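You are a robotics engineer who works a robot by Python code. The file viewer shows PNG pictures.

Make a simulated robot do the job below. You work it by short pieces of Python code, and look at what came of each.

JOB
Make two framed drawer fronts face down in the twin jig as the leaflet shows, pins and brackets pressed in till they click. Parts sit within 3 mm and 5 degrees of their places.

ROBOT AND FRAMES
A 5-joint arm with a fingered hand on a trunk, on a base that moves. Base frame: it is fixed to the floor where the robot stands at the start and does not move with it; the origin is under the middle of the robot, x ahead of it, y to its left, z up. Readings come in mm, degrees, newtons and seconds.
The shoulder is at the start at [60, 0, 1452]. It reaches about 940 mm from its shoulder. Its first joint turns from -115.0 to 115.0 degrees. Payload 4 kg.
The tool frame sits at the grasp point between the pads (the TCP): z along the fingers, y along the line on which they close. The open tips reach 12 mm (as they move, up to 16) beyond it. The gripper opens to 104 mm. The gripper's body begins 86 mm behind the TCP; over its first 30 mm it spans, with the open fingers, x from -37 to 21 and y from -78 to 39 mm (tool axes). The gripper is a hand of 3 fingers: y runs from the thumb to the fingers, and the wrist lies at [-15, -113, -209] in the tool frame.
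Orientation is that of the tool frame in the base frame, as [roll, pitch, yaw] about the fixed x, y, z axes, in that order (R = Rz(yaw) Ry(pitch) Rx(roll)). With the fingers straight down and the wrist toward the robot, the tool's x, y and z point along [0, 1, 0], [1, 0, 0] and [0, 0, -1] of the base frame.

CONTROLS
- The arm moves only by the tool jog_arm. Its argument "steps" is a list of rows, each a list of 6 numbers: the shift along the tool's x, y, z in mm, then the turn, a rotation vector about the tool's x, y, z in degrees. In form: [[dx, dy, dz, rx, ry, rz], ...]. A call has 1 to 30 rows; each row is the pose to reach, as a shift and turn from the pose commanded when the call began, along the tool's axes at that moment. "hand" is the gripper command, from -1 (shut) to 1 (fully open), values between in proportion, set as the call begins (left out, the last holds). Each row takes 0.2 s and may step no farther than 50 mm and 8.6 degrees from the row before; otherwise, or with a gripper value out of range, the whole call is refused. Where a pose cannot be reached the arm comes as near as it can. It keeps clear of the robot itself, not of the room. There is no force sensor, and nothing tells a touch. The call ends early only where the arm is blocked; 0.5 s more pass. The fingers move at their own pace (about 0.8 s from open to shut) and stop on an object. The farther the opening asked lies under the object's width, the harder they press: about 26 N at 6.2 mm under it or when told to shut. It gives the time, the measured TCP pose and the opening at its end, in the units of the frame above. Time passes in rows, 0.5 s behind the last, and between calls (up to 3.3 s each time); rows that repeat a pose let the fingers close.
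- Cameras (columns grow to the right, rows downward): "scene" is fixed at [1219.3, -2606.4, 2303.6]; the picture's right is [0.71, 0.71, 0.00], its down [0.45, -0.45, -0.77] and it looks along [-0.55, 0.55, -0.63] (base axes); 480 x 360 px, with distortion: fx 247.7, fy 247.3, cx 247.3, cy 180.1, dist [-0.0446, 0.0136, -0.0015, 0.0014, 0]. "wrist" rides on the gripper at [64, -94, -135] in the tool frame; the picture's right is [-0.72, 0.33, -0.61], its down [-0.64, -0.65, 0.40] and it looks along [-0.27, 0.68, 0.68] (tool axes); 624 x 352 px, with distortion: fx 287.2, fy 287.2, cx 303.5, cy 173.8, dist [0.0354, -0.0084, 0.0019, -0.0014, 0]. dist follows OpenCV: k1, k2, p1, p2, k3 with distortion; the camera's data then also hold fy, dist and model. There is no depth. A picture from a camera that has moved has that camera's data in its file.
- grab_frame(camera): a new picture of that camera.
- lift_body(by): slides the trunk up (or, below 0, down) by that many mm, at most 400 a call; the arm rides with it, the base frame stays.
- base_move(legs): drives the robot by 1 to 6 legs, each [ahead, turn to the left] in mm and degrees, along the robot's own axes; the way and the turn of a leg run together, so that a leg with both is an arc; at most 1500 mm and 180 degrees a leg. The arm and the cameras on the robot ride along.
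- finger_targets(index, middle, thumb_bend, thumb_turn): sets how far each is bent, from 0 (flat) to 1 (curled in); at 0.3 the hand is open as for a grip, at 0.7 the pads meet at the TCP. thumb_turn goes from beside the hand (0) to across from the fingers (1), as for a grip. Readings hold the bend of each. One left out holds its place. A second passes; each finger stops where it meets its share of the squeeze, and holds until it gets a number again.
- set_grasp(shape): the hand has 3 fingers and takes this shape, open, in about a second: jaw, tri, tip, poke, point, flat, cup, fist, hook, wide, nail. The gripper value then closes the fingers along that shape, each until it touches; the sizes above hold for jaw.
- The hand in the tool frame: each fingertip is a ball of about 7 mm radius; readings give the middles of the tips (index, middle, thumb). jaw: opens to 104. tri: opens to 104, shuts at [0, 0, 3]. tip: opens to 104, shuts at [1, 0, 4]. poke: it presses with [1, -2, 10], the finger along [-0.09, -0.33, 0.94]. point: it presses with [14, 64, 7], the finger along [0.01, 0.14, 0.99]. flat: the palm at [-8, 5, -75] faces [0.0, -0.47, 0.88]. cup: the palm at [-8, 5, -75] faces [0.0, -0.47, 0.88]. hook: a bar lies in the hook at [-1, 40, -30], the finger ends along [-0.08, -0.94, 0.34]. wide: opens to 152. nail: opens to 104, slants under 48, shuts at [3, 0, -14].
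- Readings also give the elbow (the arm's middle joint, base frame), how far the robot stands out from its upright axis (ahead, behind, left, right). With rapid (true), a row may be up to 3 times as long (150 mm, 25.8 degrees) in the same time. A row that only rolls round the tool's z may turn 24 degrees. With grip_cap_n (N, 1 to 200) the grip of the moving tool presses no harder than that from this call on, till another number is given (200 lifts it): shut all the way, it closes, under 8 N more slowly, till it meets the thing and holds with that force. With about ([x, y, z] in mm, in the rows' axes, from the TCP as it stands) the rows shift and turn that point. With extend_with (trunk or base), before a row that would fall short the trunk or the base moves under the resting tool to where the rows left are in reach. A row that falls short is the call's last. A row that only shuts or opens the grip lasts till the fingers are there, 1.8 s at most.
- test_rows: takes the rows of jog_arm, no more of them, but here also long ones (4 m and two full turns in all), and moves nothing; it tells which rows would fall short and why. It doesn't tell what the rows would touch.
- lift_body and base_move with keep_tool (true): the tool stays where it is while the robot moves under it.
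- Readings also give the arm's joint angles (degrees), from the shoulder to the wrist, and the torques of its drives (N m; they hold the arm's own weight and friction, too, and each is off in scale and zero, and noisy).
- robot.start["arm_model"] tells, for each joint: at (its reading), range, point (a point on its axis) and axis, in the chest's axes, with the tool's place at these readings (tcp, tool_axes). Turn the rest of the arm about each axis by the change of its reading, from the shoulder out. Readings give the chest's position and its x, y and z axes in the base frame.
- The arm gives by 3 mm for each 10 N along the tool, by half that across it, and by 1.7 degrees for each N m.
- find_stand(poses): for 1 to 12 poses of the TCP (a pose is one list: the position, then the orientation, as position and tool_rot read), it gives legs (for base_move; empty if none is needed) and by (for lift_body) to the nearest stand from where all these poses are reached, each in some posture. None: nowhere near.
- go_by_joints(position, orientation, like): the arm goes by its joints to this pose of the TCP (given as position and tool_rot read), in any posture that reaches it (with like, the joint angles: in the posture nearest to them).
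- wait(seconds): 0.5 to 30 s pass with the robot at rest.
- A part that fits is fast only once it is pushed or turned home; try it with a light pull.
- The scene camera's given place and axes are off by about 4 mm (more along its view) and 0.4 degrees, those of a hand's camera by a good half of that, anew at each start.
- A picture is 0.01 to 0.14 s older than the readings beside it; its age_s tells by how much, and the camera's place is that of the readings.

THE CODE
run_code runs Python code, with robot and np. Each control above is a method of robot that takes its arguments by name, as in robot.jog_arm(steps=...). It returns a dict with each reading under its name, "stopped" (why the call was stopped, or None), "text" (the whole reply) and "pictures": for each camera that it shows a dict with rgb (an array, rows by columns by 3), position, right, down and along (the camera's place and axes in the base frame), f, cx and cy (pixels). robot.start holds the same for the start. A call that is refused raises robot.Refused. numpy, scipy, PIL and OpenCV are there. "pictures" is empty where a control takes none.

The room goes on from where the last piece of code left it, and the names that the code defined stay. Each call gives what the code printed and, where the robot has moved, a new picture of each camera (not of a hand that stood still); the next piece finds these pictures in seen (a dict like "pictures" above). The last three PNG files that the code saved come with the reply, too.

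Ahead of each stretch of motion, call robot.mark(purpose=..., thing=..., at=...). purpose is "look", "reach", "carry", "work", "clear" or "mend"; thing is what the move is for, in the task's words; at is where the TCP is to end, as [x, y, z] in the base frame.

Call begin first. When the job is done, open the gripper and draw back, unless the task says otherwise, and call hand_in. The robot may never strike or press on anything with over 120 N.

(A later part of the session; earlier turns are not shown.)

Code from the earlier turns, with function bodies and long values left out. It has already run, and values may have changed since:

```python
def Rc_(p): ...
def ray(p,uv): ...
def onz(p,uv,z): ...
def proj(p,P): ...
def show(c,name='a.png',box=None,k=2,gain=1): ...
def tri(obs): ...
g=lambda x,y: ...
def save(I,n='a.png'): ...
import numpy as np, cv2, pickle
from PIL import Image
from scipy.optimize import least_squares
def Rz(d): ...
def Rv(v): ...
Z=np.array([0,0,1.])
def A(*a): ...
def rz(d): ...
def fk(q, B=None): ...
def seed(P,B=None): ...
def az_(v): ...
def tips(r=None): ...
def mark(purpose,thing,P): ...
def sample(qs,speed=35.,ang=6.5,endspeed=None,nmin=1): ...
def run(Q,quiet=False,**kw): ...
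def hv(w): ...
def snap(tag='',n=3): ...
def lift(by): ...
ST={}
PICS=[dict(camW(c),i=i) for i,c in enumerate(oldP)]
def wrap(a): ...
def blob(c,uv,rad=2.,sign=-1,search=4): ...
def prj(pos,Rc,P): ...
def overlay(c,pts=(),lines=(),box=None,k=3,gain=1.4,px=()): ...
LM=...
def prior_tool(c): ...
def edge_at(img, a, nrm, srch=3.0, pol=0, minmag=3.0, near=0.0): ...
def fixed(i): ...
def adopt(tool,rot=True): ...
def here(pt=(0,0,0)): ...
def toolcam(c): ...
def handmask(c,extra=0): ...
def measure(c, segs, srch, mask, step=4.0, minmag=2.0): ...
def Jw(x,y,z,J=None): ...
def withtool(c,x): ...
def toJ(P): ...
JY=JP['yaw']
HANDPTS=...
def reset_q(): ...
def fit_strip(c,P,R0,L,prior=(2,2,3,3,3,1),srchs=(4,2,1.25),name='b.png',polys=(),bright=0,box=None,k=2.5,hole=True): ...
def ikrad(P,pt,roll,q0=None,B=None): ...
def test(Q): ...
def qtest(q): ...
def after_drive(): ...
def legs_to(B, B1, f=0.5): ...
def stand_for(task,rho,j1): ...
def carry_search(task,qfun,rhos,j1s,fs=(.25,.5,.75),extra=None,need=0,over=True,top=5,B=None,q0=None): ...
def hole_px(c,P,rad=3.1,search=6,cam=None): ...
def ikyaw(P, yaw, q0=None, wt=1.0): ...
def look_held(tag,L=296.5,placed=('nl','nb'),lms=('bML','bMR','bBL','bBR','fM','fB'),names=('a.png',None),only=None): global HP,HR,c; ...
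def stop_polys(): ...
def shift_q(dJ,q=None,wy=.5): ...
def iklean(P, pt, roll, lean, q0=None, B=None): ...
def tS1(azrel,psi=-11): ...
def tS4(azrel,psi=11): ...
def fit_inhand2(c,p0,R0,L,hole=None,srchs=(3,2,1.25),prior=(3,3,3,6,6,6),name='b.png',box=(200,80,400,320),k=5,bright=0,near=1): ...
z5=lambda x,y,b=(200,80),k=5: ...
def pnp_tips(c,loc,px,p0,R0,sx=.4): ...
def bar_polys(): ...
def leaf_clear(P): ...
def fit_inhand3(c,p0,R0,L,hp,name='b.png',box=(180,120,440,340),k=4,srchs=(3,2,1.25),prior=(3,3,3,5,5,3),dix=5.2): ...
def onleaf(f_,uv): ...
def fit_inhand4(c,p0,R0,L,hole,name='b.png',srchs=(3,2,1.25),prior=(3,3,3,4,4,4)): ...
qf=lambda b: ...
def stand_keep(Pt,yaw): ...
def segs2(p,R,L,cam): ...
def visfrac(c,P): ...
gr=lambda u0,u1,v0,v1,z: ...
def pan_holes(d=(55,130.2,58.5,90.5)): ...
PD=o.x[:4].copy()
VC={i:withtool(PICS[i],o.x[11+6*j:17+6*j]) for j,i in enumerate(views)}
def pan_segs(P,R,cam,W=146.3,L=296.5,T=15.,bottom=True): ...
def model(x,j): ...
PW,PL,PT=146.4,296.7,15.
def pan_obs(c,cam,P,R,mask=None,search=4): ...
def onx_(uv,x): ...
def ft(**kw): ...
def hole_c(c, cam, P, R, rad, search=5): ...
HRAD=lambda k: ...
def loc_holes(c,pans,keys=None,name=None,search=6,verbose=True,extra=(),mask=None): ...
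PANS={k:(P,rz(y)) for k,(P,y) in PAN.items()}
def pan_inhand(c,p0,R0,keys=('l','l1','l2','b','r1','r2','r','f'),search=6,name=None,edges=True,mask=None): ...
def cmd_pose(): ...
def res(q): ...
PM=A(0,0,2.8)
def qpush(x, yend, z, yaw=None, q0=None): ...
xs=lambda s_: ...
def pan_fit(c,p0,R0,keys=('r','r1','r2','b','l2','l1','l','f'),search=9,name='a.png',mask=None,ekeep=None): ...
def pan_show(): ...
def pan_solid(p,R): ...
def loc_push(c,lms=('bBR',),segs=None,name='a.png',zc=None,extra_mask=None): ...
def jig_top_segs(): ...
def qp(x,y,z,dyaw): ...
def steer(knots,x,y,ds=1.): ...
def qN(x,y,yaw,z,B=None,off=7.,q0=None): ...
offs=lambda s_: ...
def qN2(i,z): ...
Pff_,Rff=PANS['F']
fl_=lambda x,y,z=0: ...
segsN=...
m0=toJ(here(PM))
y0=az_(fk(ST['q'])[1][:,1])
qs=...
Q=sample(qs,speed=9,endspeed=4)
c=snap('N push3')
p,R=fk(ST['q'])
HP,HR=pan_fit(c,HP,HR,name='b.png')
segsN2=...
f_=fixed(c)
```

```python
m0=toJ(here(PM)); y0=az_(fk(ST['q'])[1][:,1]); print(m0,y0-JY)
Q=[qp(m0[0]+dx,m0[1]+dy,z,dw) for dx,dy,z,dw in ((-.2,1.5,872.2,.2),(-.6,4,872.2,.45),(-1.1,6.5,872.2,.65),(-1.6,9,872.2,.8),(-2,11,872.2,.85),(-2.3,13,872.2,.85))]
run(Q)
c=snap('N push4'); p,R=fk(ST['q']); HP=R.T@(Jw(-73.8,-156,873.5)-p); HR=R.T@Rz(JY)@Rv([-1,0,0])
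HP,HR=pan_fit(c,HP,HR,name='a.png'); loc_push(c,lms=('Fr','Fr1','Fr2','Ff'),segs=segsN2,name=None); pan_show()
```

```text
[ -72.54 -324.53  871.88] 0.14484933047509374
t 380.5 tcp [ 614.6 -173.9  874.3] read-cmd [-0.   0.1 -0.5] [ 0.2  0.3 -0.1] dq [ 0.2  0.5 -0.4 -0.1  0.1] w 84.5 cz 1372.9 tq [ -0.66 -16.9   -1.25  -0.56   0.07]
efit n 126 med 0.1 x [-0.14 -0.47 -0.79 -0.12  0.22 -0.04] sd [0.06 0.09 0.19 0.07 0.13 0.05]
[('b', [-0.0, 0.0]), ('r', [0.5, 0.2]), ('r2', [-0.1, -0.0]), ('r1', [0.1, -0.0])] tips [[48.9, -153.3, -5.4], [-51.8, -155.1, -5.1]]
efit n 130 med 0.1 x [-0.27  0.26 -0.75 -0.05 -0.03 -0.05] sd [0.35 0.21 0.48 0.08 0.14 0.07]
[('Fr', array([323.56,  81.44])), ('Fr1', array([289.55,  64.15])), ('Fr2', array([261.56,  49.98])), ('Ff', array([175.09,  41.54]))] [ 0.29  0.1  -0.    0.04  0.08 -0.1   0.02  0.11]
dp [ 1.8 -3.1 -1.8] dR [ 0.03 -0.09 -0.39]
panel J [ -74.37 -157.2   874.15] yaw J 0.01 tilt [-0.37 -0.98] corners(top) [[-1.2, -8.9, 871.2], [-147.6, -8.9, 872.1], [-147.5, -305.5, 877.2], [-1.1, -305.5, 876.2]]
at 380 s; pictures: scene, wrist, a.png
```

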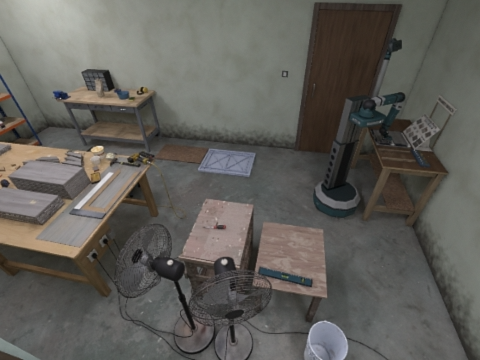

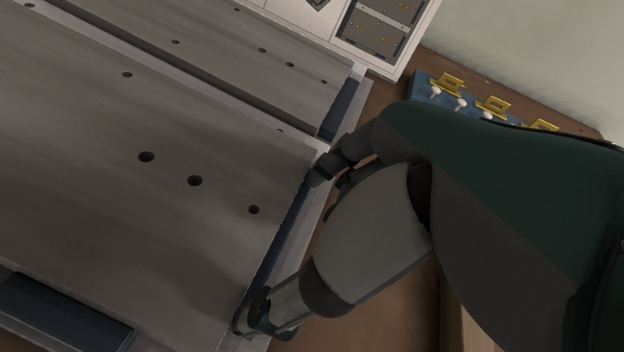

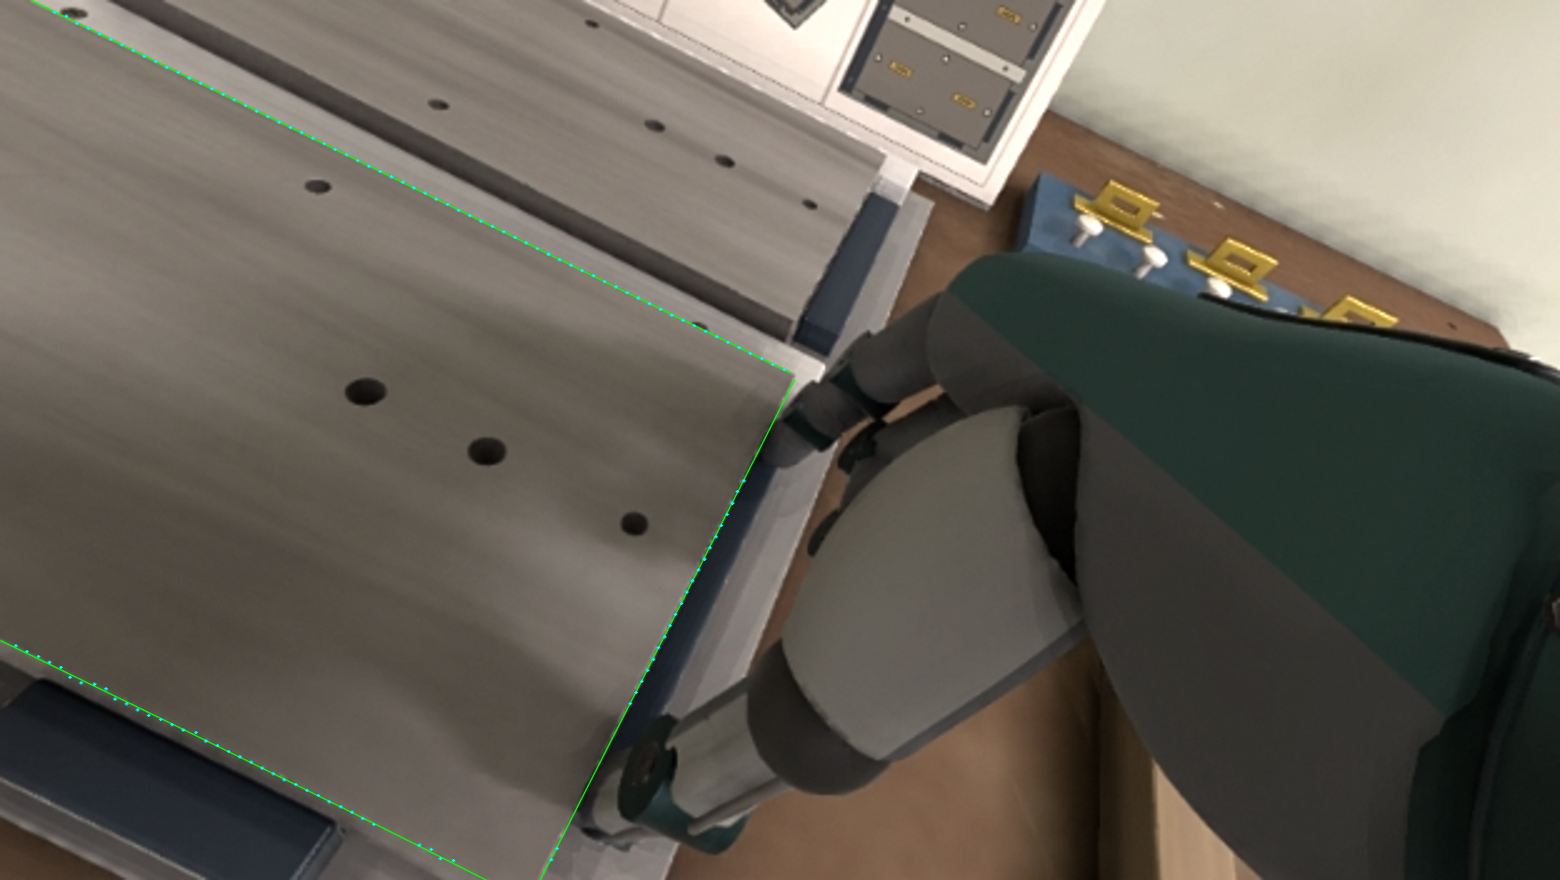

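```python
m0=toJ(here(PM)); y0=az_(fk(ST['q'])[1][:,1]); print(m0)
run([qp(m0[0],m0[1]+dy,z,dw) for dy,z,dw in ((2.5,871.8,-.1),(5,871.5,-.2),(7,871.3,-.3),(8.5,871.3,-.3),(9.6,871.3,-.3))])
c=snap('N push5'); p,R=fk(ST['q']); HP=R.T@(Jw(-74,-148.4,871)-p); HR=R.T@Rz(JY)
HP,HR=pan_fit(c,HP,HR,name='a.png'); loc_push(c,lms=('Fr','Fr1','Fr2','Ff'),segs=segsN2,name=None); pan_show()
```

```text
[ -74.98 -312.03  872.21]
t 381.7 tcp [ 613.5 -164.4  873. ] read-cmd [-0.8  0.6 -0.9] [0.1 0.3 0.1] dq [ 0.2  0.4 -0.4  0.1  0.1] w 86.0 cz 1372.9 tq [ -1.24 -17.37  -2.14  -0.68   0.11]
efit n 131 med 0.07 x [-0.06 -0.32 -0.54 -0.08  0.24 -0.04] sd [0.06 0.09 0.19 0.07 0.13 0.05]
[('b', [-0.0, 0.1]), ('r', [0.3, 0.2]), ('r2', [-0.1, -0.0]), ('r1', [-0.0, -0.0])] tips [[48.4, -153.2, -0.6], [-52.1, -155.5, -0.2]]
efit n 130 med 0.08 x [ 0.54 -0.9  -0.22 -0.1  -0.03 -0.08] sd [0.35 0.21 0.48 0.08 0.14 0.07]
[('Fr', array([330.78,  85.16])), ('Fr1', array([296.32,  68.84])), ('Fr2', array([268.27,  55.37])), ('Ff', array([183.21,  49.73]))] [ 0.18  0.02  0.07 -0.09 -0.09  0.04  0.04  0.14]
dp [ 1.8 -3.4 -1.6] dR [-0.03  0.09 -0.45]
panel J [ -74.   -148.35  871.31] yaw J 0.06 tilt [-0.25 -0.  ] corners(top) [[-1.0, 0.1, 871.0], [-147.4, -0.1, 871.6], [-147.0, -296.8, 871.6], [-0.6, -296.6, 871.0]]
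at 382 s; pictures: scene, wrist, a.png
```

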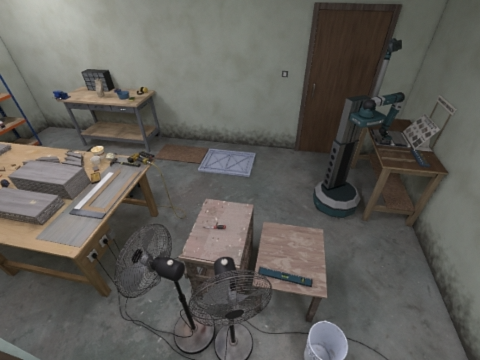

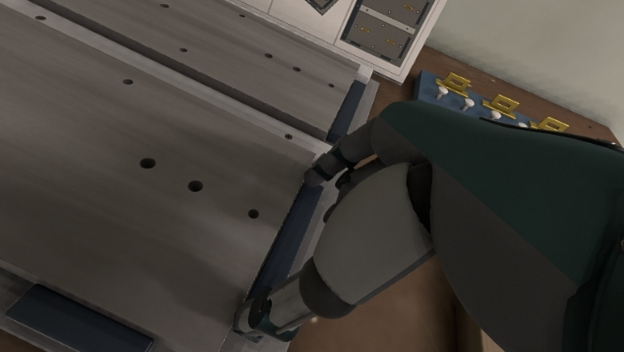

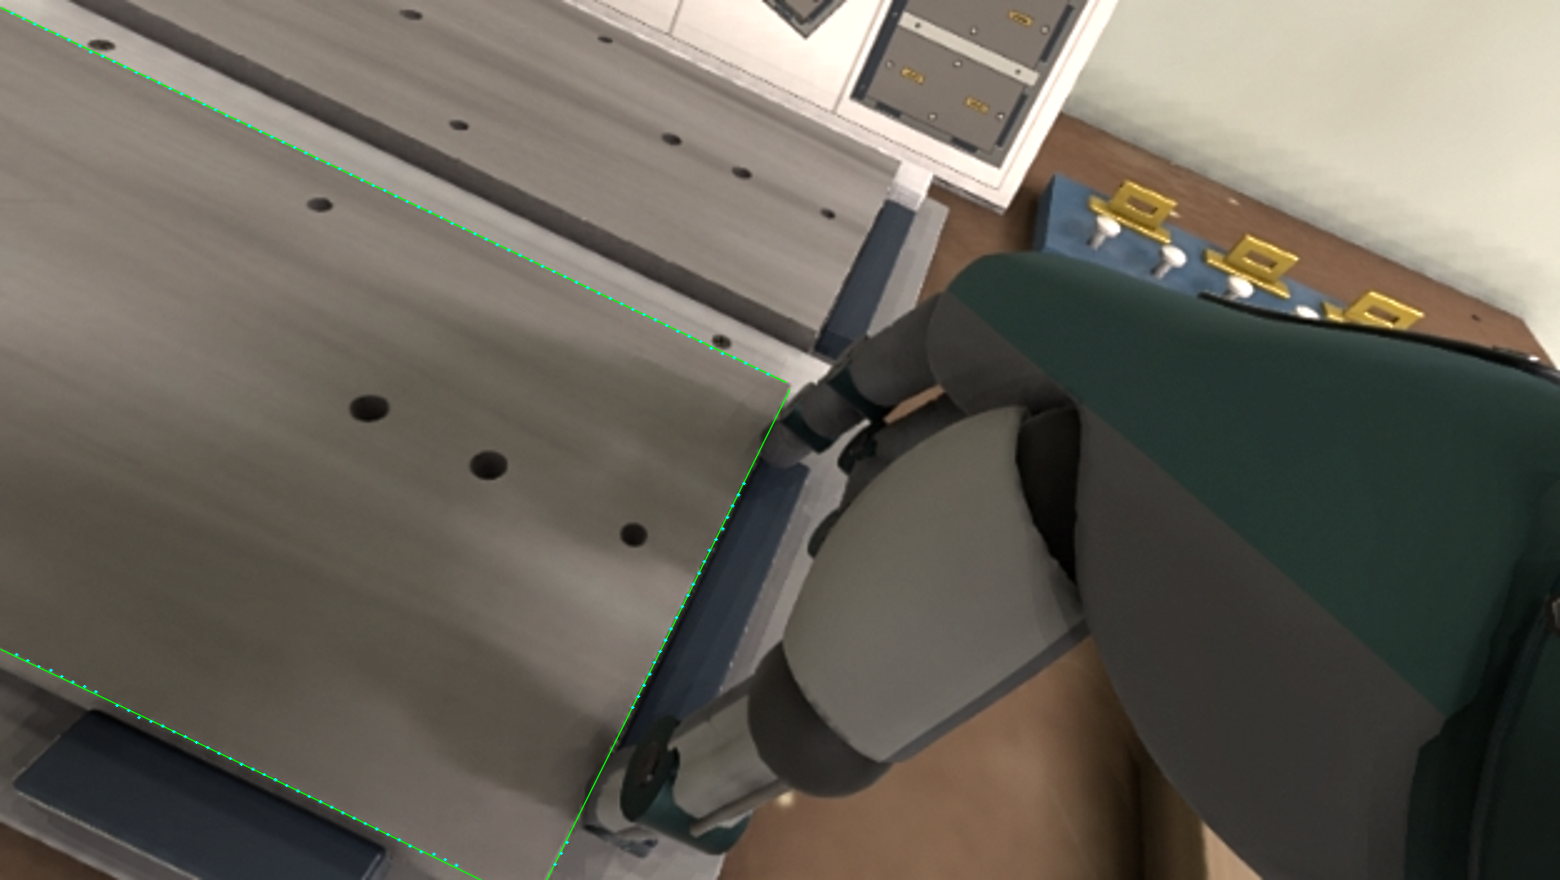

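```python
PANS['N']=(Jw(-74,-148.35,870.9),Rz(JY+.03))
tags={p['tag']:p['i'] for p in PICS}
def crop(t,box,k,gain=1.2):
    return np.array(Image.fromarray(np.clip(PICS[tags[t]]['rgb']*gain,0,255).astype(np.uint8)).crop(box).resize((int((box[2]-box[0])*k),int((box[3]-box[1])*k)),Image.LANCZOS))
save(np.hstack([crop('behind F',(240,0,350,110),7),crop('S4 pushed2',(280,80,390,190),7,1.)]),'a.png')
save(np.hstack([crop('S4 lifted',(514,20,624,130),7),crop('L4 released',(340,10,450,120),7,1.)]),'b.png')
save(np.hstack([crop('L4 dropped',(390,30,500,140),7),crop('S3 rec3',(30,0,140,110),7,1.)]),'c.png')
```

```text
at 382 s; pictures: a.png, b.png, c.png
```

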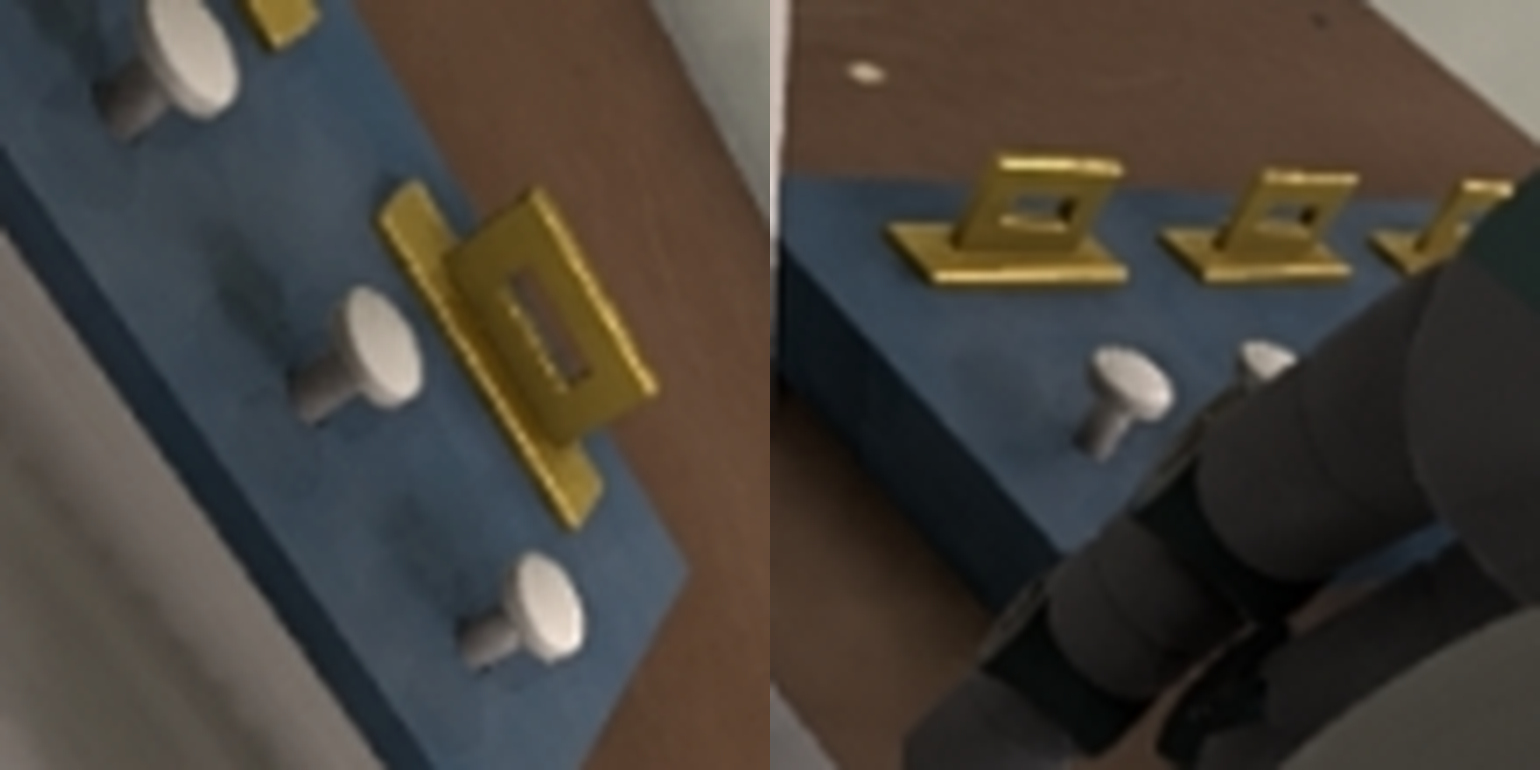

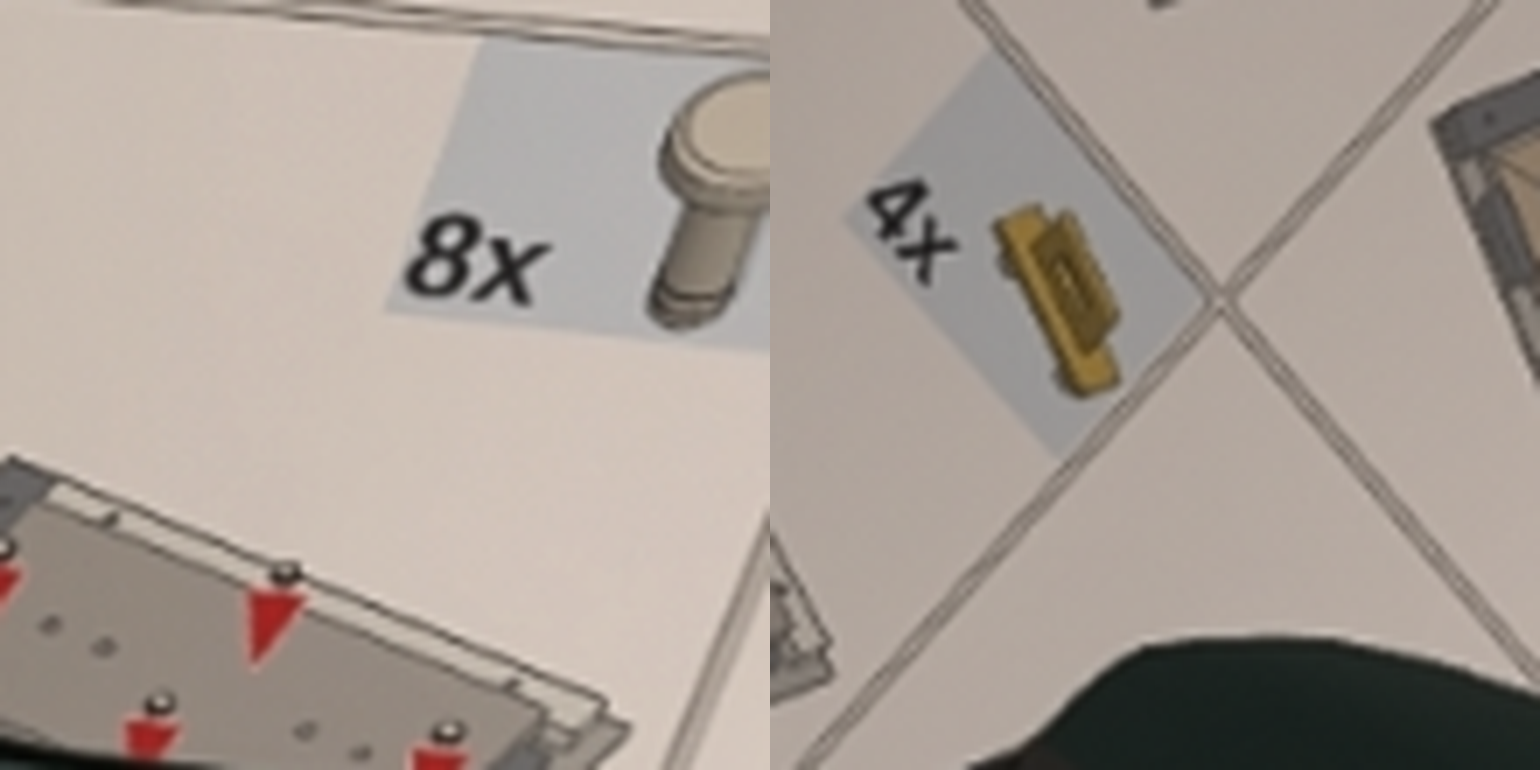

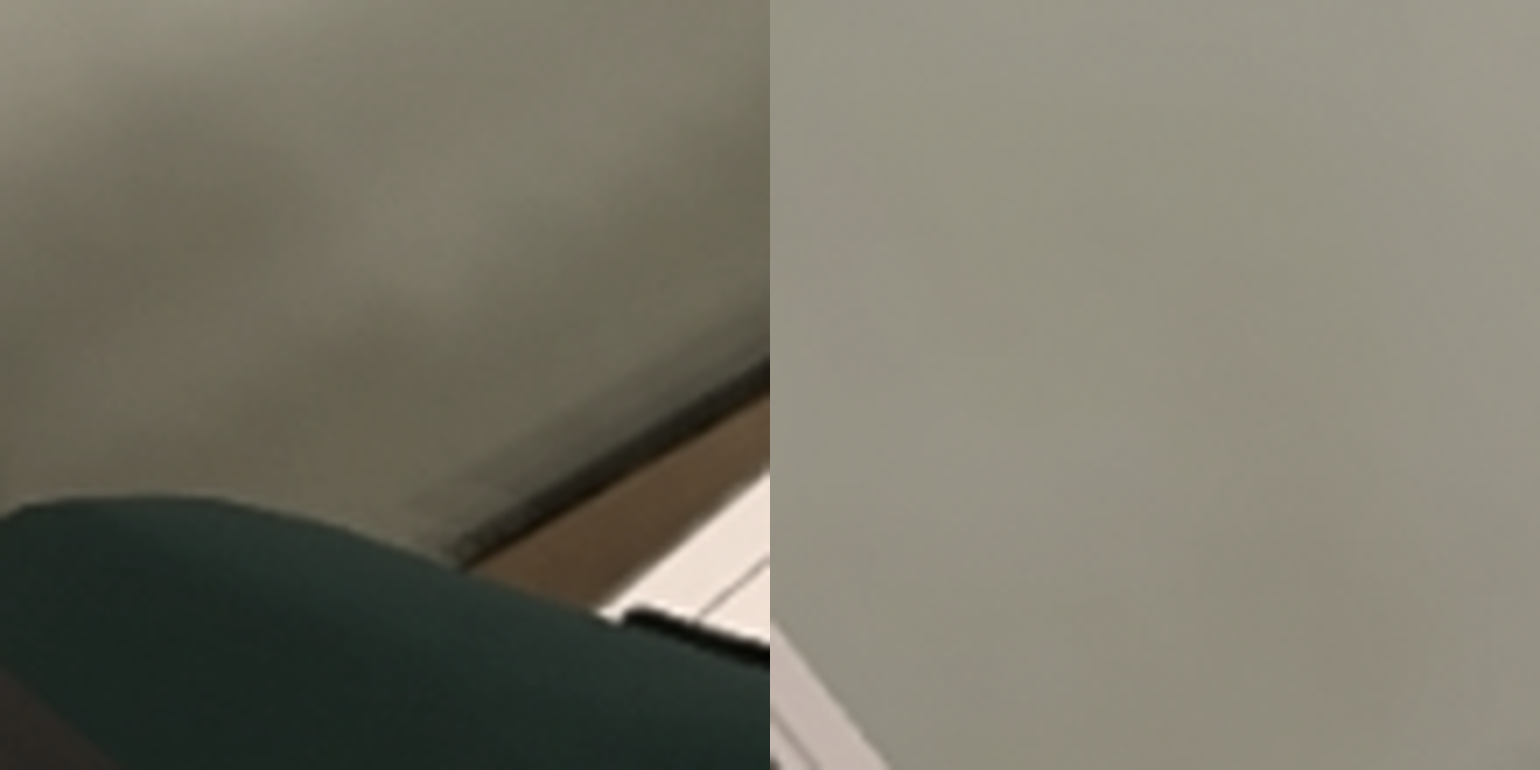

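```python
_ang=np.radians(np.arange(0,360,10.)); _cir=np.c_[np.cos(_ang),np.sin(_ang),0*_ang]
PING=dict(rh=6.5,th=3.2,rs=2.8,L=21.)
def head_pts(P,R,G): return np.concatenate([_cir*r+A(0,0,z) for r,z in ((G['rh']-.9,0),(G['rh'],-.9),(G['rh'],-G['th']))])@R.T+P
def pin_measure(c,cam,P,R,G,srch=2.5,zs=(-9,-10.5,-12,-13.5),mask=None,minmag=4.,shank_pol=0,skip=38):
    img=c['rgb'].astype(np.float32); pos,Rc=cam['position'],Rc_(cam); H=prj(pos,Rc,head_pts(P,R,G)); out=[]
    ax=prj(pos,Rc,np.array([P,P-R[:,2]*10])); d=ax[1]-ax[0]; d/=np.linalg.norm(d); aa=az_(d)
    hull=H[cv2.convexHull(H.astype(np.float32),returnPoints=False)[:,0]]; cen=hull.mean(0)
    hl=np.r_[hull,hull[:1]]; S_=np.r_[0,np.cumsum(np.linalg.norm(np.diff(hl,axis=0),axis=1))]
    def okk(u): return 4<u[0]<619 and 4<u[1]<347 and not(mask is not None and mask[int(u[1]+.5),int(u[0]+.5)])
    for s_ in np.linspace(0,S_[-1],30,endpoint=False):
        f=lambda t:A(np.interp(t%S_[-1],S_,hl[:,0]),np.interp(t%S_[-1],S_,hl[:,1])); u=f(s_); t=f(s_+1.2)-f(s_-1.2); n=A(t[1],-t[0])/np.linalg.norm(t)
        if n@(u-cen)<0: n=-n
        if abs(wrap(az_(u-cen)-aa))<skip or not okk(u): continue
        e=edge_at(img,u,n,srch,-1,minmag,near=.15)
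        if e: out.append((None,u+n*e[0],n))
    for z in zs:
        C_=prj(pos,Rc,(_cir*G['rs']+A(0,0,z))@R.T+P)
        for sg in (1,-1):
            n=A(-d[1],d[0])*sg; u=C_[(C_@n).argmax()]
            if not okk(u) or cv2.pointPolygonTest(hull.astype(np.float32),(float(u[0]),float(u[1])),True)>-1.5: continue
            e=edge_at(img,u,n,min(srch,2),shank_pol,minmag*.7,near=.3)
            if e: out.append((z,u+n*e[0],n))
    return out
def pin_res(cam,P,R,G,M):
    if not M: return np.zeros(0)
    pos,Rc=cam['position'],Rc_(cam); H=prj(pos,Rc,head_pts(P,R,G)); Cz={z:prj(pos,Rc,(_cir*G['rs']+A(0,0,z))@R.T+P) for z in {m[0] for m in M} if z is not None}
    return np.array([((H if z is None else Cz[z])@n).max()-u@n for z,u,n in M])
cA,cB=PICS[tags['wide low']],PICS[92]
for a,b in (((577,42),(712,133)),((660,128),(760,92)),((737,204),(801,55)),((808,275),(839,21))): print(tri([(fixed(cA),g(*a)),(VC[92],g(*b))]))
f_=fixed(PICS[tags['behind F']]); print([onz(f_,g(*a),873).round(1) for a in ((667,17),(735,122),(794,215))])
```

```text
(array([ 903.84, -260.39,  868.75]), [0.4, 0.4])
(array([ 903.97, -296.49,  868.51]), [0.4, 0.4])
(array([ 904.89, -332.09,  868.56]), [0.1, 0.1])
(array([ 905.31, -367.91,  868.8 ]), [0.1, 0.1])
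[array([ 901.4, -441.6,  873. ]), array([ 902.6, -476.1,  873. ]), array([ 902.9, -510.8,  873. ])]
at 382 s; pictures: none, as the robot has not moved
```

```python
PINS=np.array([[903.6+.7*i,-260.4-35.8*i,870.3] for i in range(8)])
vs=[92,25,19]+[tags[t] for t in ('wide low','panel closed','behind F','turned over F2','N push2','N push3','S4 pushed2','far panel seated','F push1')]
base={i:({**PICS[i],'tool':PICS[i].get('tool',prior_tool(PICS[i]))}) for i in vs}
X0={i:np.zeros(6) for i in vs}
def pin_visible(cam,P,m):
    Q=Rc_(cam)@(P-cam['position'])
    if Q[2]<20 or np.hypot(*Q[:2])>1.3*Q[2] or np.linalg.norm(Q)>480: return False
    a=proj(cam,P)[0]; return 10<a[0]<614 and 10<a[1]<342 and not m[int(a[1]),int(a[0])]
masks={i:handmask(PICS[i],3) for i in vs}
G=dict(PING)
for it,sr in enumerate((5,3,1.75,1.25)):
    MM=[]
    for i in vs:
        cam=withtool(base[i],X0[i])
        for k in range(8):
            if pin_visible(cam,PINS[k],masks[i]): MM.append((i,k,pin_measure(PICS[i],cam,PINS[k],np.eye(3),G,sr,zs=(-9,-11),mask=masks[i])))
    def unpack(x): return dict(G,rh=x[0],th=x[1],rs=x[2]),np.c_[x[4:20].reshape(8,2),np.full(8,x[3])],{i:x[20+6*j:26+6*j] for j,i in enumerate(vs)}
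    def res(x):
        G_,P_,X_=unpack(x); cams={i:withtool(base[i],X_[i]) for i in vs}
        r=[pin_res(cams[i],P_[k],np.eye(3),G_,M)/.35 for i,k,M in MM]
        r+=[X_[i]/(A(.4,.4,.4,.1,.1,.1) if i in (92,25,19) else A(1.5,1.5,.7,.15,.15,.15)) for i in vs]; r.append([(x[1]-3.2)/1.])
        return np.concatenate(r)
    x0=np.r_[G['rh'],G['th'],G['rs'],PINS[0,2],PINS[:,:2].ravel(),np.concatenate([X0[i] for i in vs])]
    o=least_squares(res,x0,loss='soft_l1',max_nfev=6); G,PINS,X0=unpack(o.x); print(sr,G,np.median(abs(o.fun)).round(2))
print(PINS,[toJ(p).round(1) for p in PINS]); print({PICS[i]['tag']:X0[i].round(1).tolist() for i in vs})
i=tags['behind F']; cam=withtool(base[i],X0[i]); save(overlay(cam,px=[m[1] for j,k,M in MM if j==i for m in M],box=(240,0,350,110),k=9,gain=1.2),'a.png')
TV={i:withtool(base[i],X0[i]) for i in vs}
```

```text
5 {'rh': np.float64(5.796128033671799), 'th': np.float64(2.4690640087789935), 'rs': np.float64(2.6900235221249638), 'L': 21.0} 0.85
3 {'rh': np.float64(6.247188242564234), 'th': np.float64(1.2402176269447163), 'rs': np.float64(2.665627755710702), 'L': 21.0} 0.43
1.75 {'rh': np.float64(6.324583716035422), 'th': np.float64(1.0996063179572104), 'rs': np.float64(2.756688902190418), 'L': 21.0} 0.29
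1.25 {'rh': np.float64(6.35960789003659), 'th': np.float64(1.030060422899208), 'rs': np.float64(2.9555671064349984), 'L': 21.0} 0.23
[[ 903.58 -260.46  870.86]
 [ 904.27 -296.56  870.86]
 [ 904.91 -332.56  870.86]
 [ 905.5  -368.54  870.86]
 [ 906.07 -404.61  870.86]
 [ 906.57 -440.61  870.86]
 [ 910.02 -477.55  870.86]
 [ 910.93 -513.74  870.86]] [array([ 212.4, -404.7,  870.9]), array([ 212.4, -440.8,  870.9]), array([ 212.3, -476.8,  870.9]), array([ 212.2, -512.8,  870.9]), array([ 212. , -548.8,  870.9]), array([ 211.8, -584.8,  870.9]), array([ 214.6, -621.8,  870.9]), array([ 214.8, -658. ,  870.9])]
{'S4 over bay': [-0.1, 0.1, -0.1, -0.0, 0.0, -0.0], 'S3 top': [0.1, -0.1, 0.1, 0.0, 0.0, 0.0], 'S3 above': [-0.1, 0.0, -0.1, -0.0, 0.1, -0.0], 'wide low': [0.1, -0.0, -0.0, 0.0, 0.0, -0.0], 'panel closed': [0.2, 0.1, -0.0, 0.0, 0.0, -0.0], 'behind F': [0.1, -1.4, 0.5, -0.0, -0.1, 0.4], 'turned over F2': [-1.9, -0.1, 0.0, -0.0, 0.0, 0.0], 'N push2': [0.5, 0.2, 0.2, 0.0, -0.0, -0.0], 'N push3': [0.1, -0.4, -0.0, 0.1, -0.0, -0.0], 'S4 pushed2': [-0.2, 0.3, -0.2, 0.0, 0.0, 0.0], 'far panel seated': [1.1, -0.3, 0.0, 0.0, 0.0, -0.0], 'F push1': [0.7, -1.2, -0.0, -0.1, 0.0, -0.0]}
at 382 s; pictures: a.png
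```

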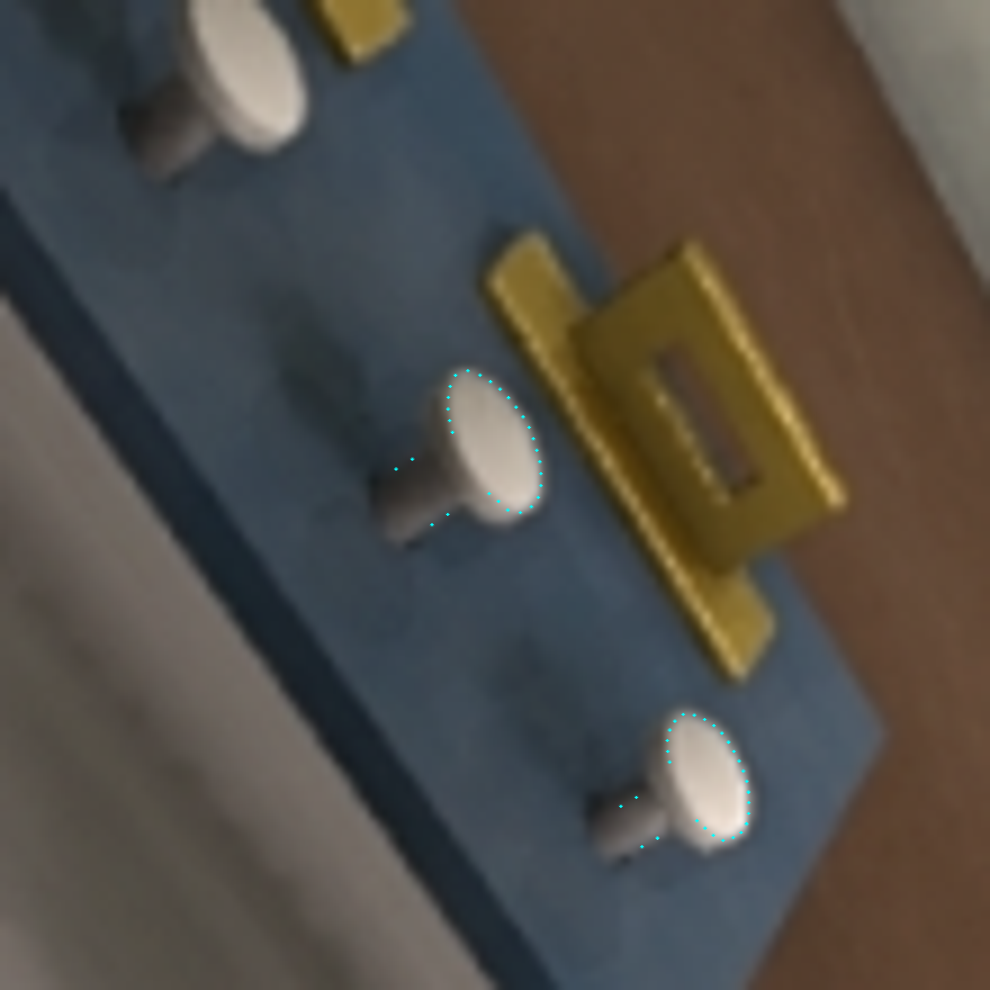

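```python
PINS=np.array([Jw(212.3,-404.7-36*k,870.8) for k in range(8)]); PING=dict(rh=6.45,th=3.,rs=2.9,L=24.5)
cc=PICS[tags['L4 dropped']]; tc=toolcam(cc); th=tips(cc['r'])[2]; print(tips(cc['r']))
ims=[]
for lean in (0,10,20):
    P=th+A(0,12.2,-1.5); R=Rv([0,lean,0])@np.diag([1.,-1,-1])
    L_=[np.r_[_cir,_cir[:1]]*r@R.T+P+R@A(0,0,z) for r,z in ((6.45,0),(2.9,-10),(2.9,-17),(2.9,-24))]
    ims.append(overlay(tc,lines=[l[::3] for l in L_],box=(240,195,320,275),k=6.4,gain=2))
save(np.hstack(ims),'a.png')
# bracket geometry from two views
cA=TV[tags['behind F']]; f7=lambda x,y:(240+(x+.5)/7-.5,(y+.5)/7-.5)
for nm,uv,z in (('plate front-left top',f7(378,215),859),('plate back-left top',f7(418,180),859),('plate front-right top',f7(577,525),859),('plate back-right',f7(604,488),859),('tab front-left foot',f7(445,260),859),('tab front-right foot',f7(560,443),859)): print(nm,toJ(onz(cA,uv,z)).round(1))
def onxJ(cam,uv,x):
    o_,d=ray(cam,uv); oj=toJ(o_); dj=rz(-JY)@d; return oj+dj*(x-oj[0])/dj[0]
for nm,uv in (('tab top-left',f7(530,193)),('tab top-right',f7(653,395)),('slot bl',f7(503,280)),('slot tl',f7(522,268)),('slot br',f7(570,390)),('slot tr',f7(590,375))): print(nm,onxJ(cA,uv,245.3).round(1))
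```

```text
[[  6.3   5.9   5.2]
 [-10.9   5.8   4.4]
 [ -0.4 -10.9   3. ]]
plate front-left top [ 251.8 -611.7  859. ]
plate back-left top [ 267.2 -611.8  859. ]
plate front-right top [ 253.8 -659.6  859. ]
plate back-right [ 267.3 -659.8  859. ]
tab front-left foot [ 261.6 -621.6  859. ]
tab front-right foot [ 262.6 -650.3  859. ]
tab top-left [ 245.3 -619.8  881.3]
tab top-right [ 245.3 -648.2  882. ]
slot bl [ 245.3 -626.3  872.4]
slot tl [ 245.3 -626.4  875.4]
slot br [ 245.3 -642.2  872.5]
slot tr [ 245.3 -641.9  876. ]
at 382 s; pictures: a.png
```

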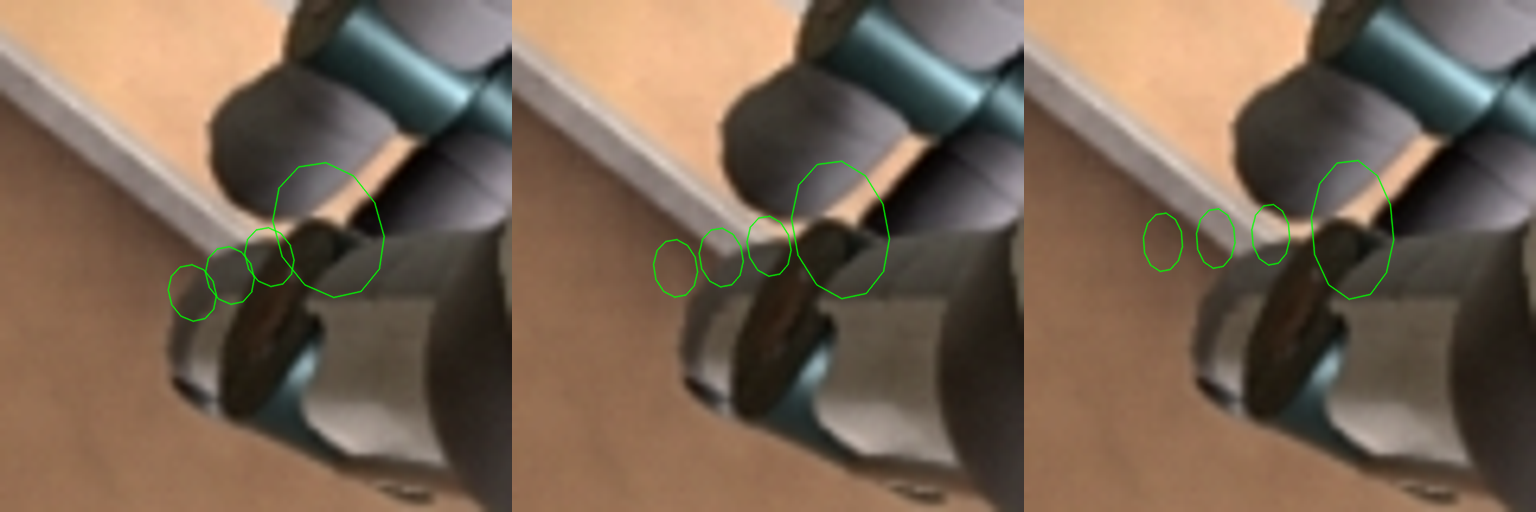

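```python
PPIN=A(.3,-1.5,3.5); LEAN=18
B3=ST['B']+A(0,0,0,-100)
for nm,P in [('pin0',PINS[0]),('pin7',PINS[7])]+[(n+k,PANS[n][0]+PANS[n][1]@h+Z*22) for n in 'FN' for k,h in pan_holes(PD).items() if len(k)==1]:
    print(nm,P.round(),iklean(P,PPIN,0,LEAN,q0=seed(P,B3),B=B3).round())
qh=iklean(PINS[0]+Z*(100+28),PPIN,0,LEAN); print(qh)
q_0=ST['q'].copy(); Q=[shift_q([0,-4,.5]),shift_q([0,-10,5])]
ST['q']=Q[-1]; Q+=list(sample([shift_q([25,-22,45],q_0),qh],speed=42)); ST['q']=q_0
print([fk(q)[0].round().tolist() for q in Q], min(leaf_clear(HANDPTS@fk(q)[1].T+fk(q)[0]) for q in Q)); assert 'every row' in test(Q)['text']
mark('clear','near panel',fk(Q[3])[0]); run(Q[:2]); mark('reach','pin in the tray',PINS[0]); run(Q[2:],hand=hv(24))
lift(-100); print(tips().tolist())
c=snap('over pin0'); show(c,'a.png',k=2.5,gain=1.3)
```

```text
pin0 [ 903. -261.  871.] [-70.  68.  81. -10. -28.]
pin7 [ 908. -512.  871.] [-48.  68.  82. -10. -28.]
Fb [844.  -5. 893.] [-91.  71.  69.  -1. -28.]
Ff [734.  -8. 893.] [-97.  61.  94. -16. -28.]
Fl [786. 124. 893.] [-102.   77.   55.    7.  -28.]
Fr [ 791. -137.  893.] [-84.  59.  99. -19. -28.]
Nb [667.  -9. 893.] [-101.   57.  105.  -23.  -28.]
Nf [557. -11. 893.] [-110.   53.  120.  -34.  -28.]
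iklean short [  1.82  -1.27  -0.   -12.41  -1.52]
Nl [610. 120. 893.] [-112.   62.   90.  -11.   -9.]
Nr [ 615. -140.  893.] [-94.  52. 129. -41. -28.]
[-70.16  63.94  84.18  -8.78 -28.35]
[[614.0, -169.0, 875.0], [615.0, -175.0, 879.0], [623.0, -178.0, 894.0], [638.0, -183.0, 917.0], [647.0, -207.0, 916.0], [667.0, -223.0, 914.0], [693.0, -233.0, 916.0], [724.0, -240.0, 921.0], [757.0, -245.0, 929.0], [792.0, -249.0, 941.0], [827.0, -252.0, 957.0], [858.0, -255.0, 973.0], [879.0, -257.0, 985.0], [894.0, -258.0, 995.0], [904.0, -259.0, 1002.0]] 42.28657135611718
every row is in reach
fingertips at the last pose, as now bent (base frame): [[911.0, 337.0, 998.0], [886.0, 290.0, 1049.0], [876.0, 242.0, 999.0]]
t 382.6 tcp [ 611.9 -170.8  877.9] read-cmd [-2.7  4.5 -1.3] [ 0.1 -0.1  0.4] dq [ 0.   0.4 -0.5  0.1  0.1] w 86.0 cz 1372.9 tq [ -0.31 -16.15  -0.71  -0.61   0.07]
t 385.5 tcp [ 902.5 -256.7 1001.8] read-cmd [-1.8  2.3 -0.4] [0.  0.  0.4] dq [ 0.1  0.4 -0.5  0.2  0. ] w 20.5 cz 1372.9 tq [ -0.03 -21.18  -7.73  -0.58   0.13]
t 387.3 tcp [ 903.5 -257.5  902.2] read-cmd [-0.8  1.5 -0. ] [ 0.1 -0.1  0.4] dq [ 0.1  0.2 -0.3  0.2  0.1] w 20.5 cz 1272.3 tq [  0.08 -21.23  -8.31  -0.56   0.07]
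[[-0.2, 19.0, 4.6], [-9.4, -3.1, -47.2], [0.0, -20.2, 3.6]]
at 387 s; pictures: scene, wrist, a.png
```

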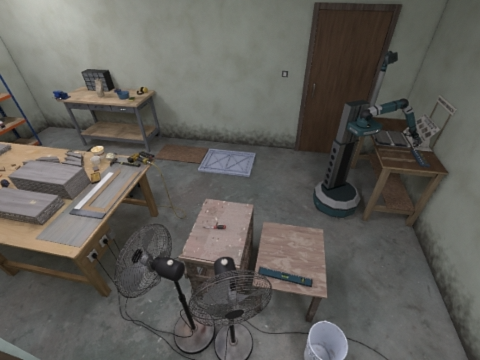

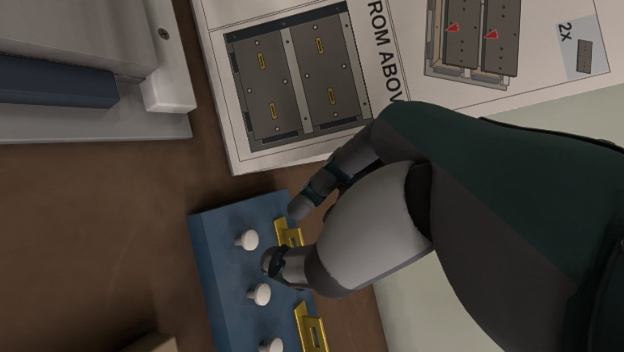

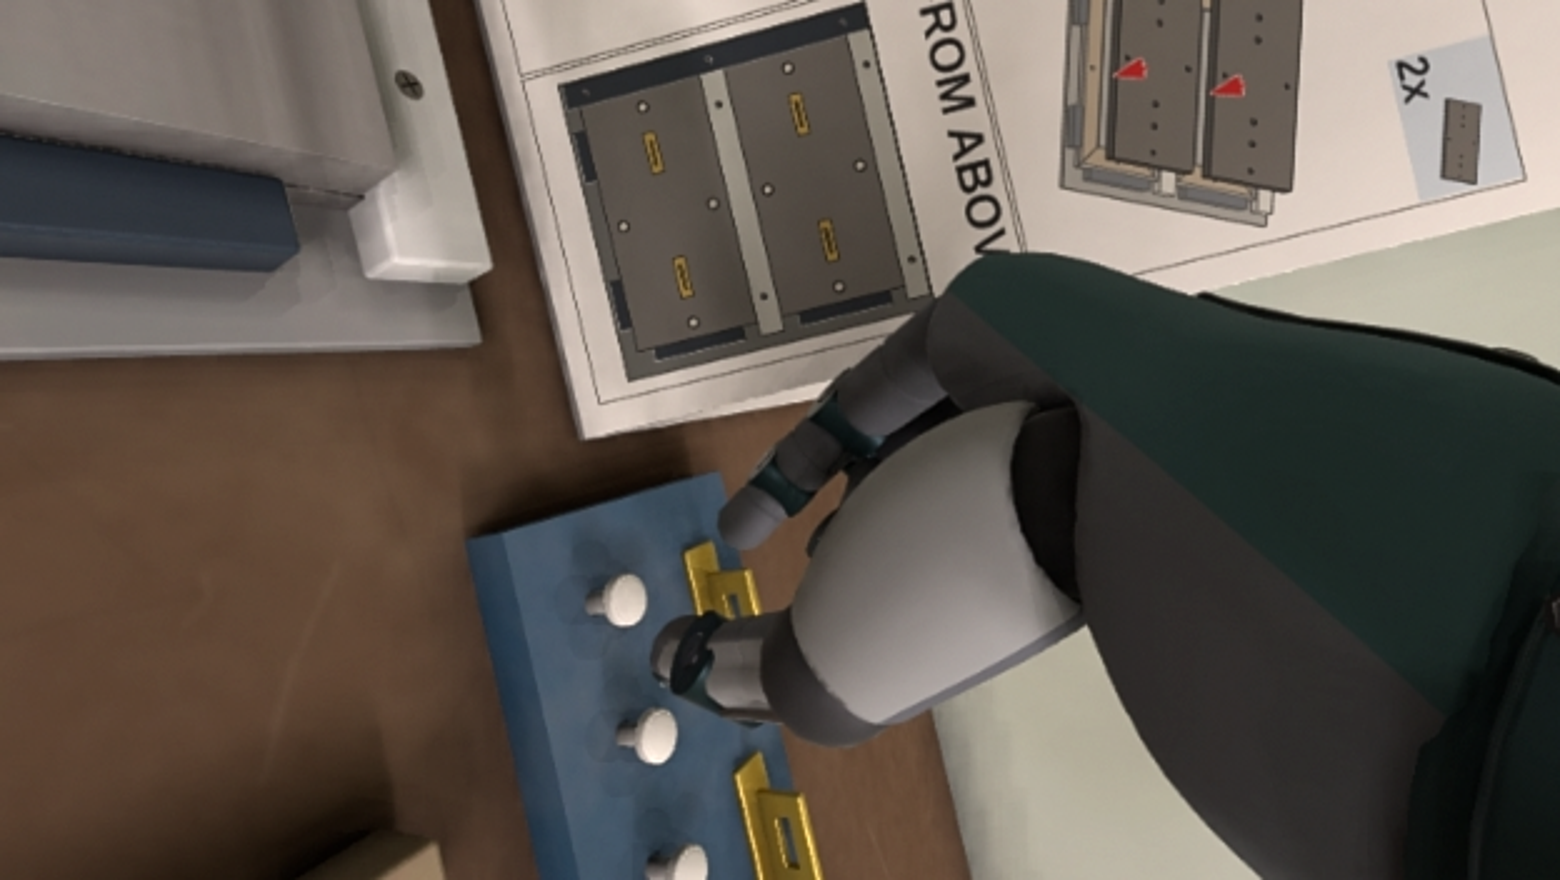

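```python
GTOP=dict(G); GTOP['rs']=2.95
def loc_pins(c,ks,lms=(),segs=(),name='a.png',box=None,k=2.5,srchs=(5,2.5,1.25),adoptit=True):
    c0={**c,'tool':fk(ST['q'])}; m=handmask(c,0); x=np.zeros(6); cam=withtool(c0,x); O=[]
    for k_ in lms:
        a=proj(cam,LM[k_])[0]
        if 10<a[0]<614 and 10<a[1]<342 and not m[int(a[1]),int(a[0])]:
            uv=blob(c,a,rad=287*3/np.linalg.norm(LM[k_]-cam['position']),search=6)
            if uv is not None: O.append((k_,uv))
    # coarse: centroid of the bright top faces
    B_=[]
    for j in ks:
        if pin_visible(cam,PINS[j],m):
            uv=blob(c,proj(cam,PINS[j])[0],rad=287*4.6/np.linalg.norm(PINS[j]-cam['position']),sign=1,search=8)
            if uv is not None: B_.append((j,uv))
    pr=A(2,2,1.2,.25,.25,.25)
    if B_: x=least_squares(lambda x:np.r_[np.concatenate([proj(withtool(c0,x),PINS[j]-Z*.6)[0]-uv for j,uv in B_])/.7,x/pr],x,loss='soft_l1').x
    for sr in srchs[1:]:
        cam=withtool(c0,x); MM=[(j,pin_measure(c,cam,PINS[j],np.eye(3),GTOP,sr,zs=(),mask=m,skip=0)) for j in ks if pin_visible(cam,PINS[j],np.zeros_like(m))]
        ME=measure(cam,list(segs),sr+1,m,5) if len(segs) else []
        def res(x):
            cam=withtool(c0,x); r=[pin_res(cam,PINS[j],np.eye(3),GTOP,M)/.5 for j,M in MM]+[(proj(cam,LM[k_])[0]-uv)/.25 for k_,uv in O]
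            if ME: r.append(np.array([(proj(cam,segs[k_][0]+(segs[k_][1]-segs[k_][0])*t)[0]-u)@n for k_,t,u,n,w in ME])/.8)
            return np.concatenate(r+[x/pr])
        o=least_squares(res,x,loss='soft_l1'); x=o.x
    cam=withtool(c0,x); print('x',x,'sd',np.sqrt(np.diag(np.linalg.inv(o.jac.T@o.jac)))[:3],'pins',[(j,len(M),np.abs(pin_res(cam,PINS[j],np.eye(3),GTOP,M)).mean().round(2) if M else None) for j,M in MM],[(k_,(uv-proj(cam,LM[k_])[0]).round(1)) for k_,uv in O])
    c['tool']=(c0['tool'][0]+x[:3],Rv(x[3:])@c0['tool'][1])
    if adoptit: adopt(c['tool'])
    if name: save(overlay(cam,px=[m_[1] for j,M in MM for m_ in M]+[e[2] for e in ME],lines=[[s_[0],s_[1]] for s_ in segs],box=box,k=k),name)
loc_pins(c,range(8),lms=('bBR',),segs=[(Jw(202.4,-310,861.1),Jw(202.4,-3,861.1),1)])
print('grasp point over pin',here(PPIN)-PINS[0])
f_=fixed(c)
for nm,uv,z in (('tray top front-left',g(502,535),856),('tray top back-left',g(720,473),856),('tray foot',g(467,540),842),('plate fl',g(685,548),859),('plate bl',g(712,541),859),('b2 plate fl',g(735,773),859),('b2 plate bl',g(760,753),859)): print(nm,toJ(onz(f_,uv,z)).round(1))
```

```text
x [0.82 1.33 1.   0.23 0.17 0.09] sd [0.32 0.25 0.27] pins [(0, 18, np.float64(0.4)), (1, 22, np.float64(0.19))] [('bBR', array([-0.6,  0.2]))]
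dp [ 2.6 -2.  -0.6] dR [ 0.2   0.25 -0.36]
grasp point over pin [ 0.81  1.34 29.  ]
tray top front-left [ 190.3 -379.8  856. ]
tray top back-left [ 280.3 -380.5  856. ]
tray foot [ 189.9 -379.4  842. ]
plate fl [ 250.4 -399.8  859. ]
plate bl [ 263.9 -401.1  859. ]
b2 plate fl [ 249.2 -471.   859. ]
b2 plate bl [ 263.  -471.8  859. ]
at 387 s; pictures: a.png
```

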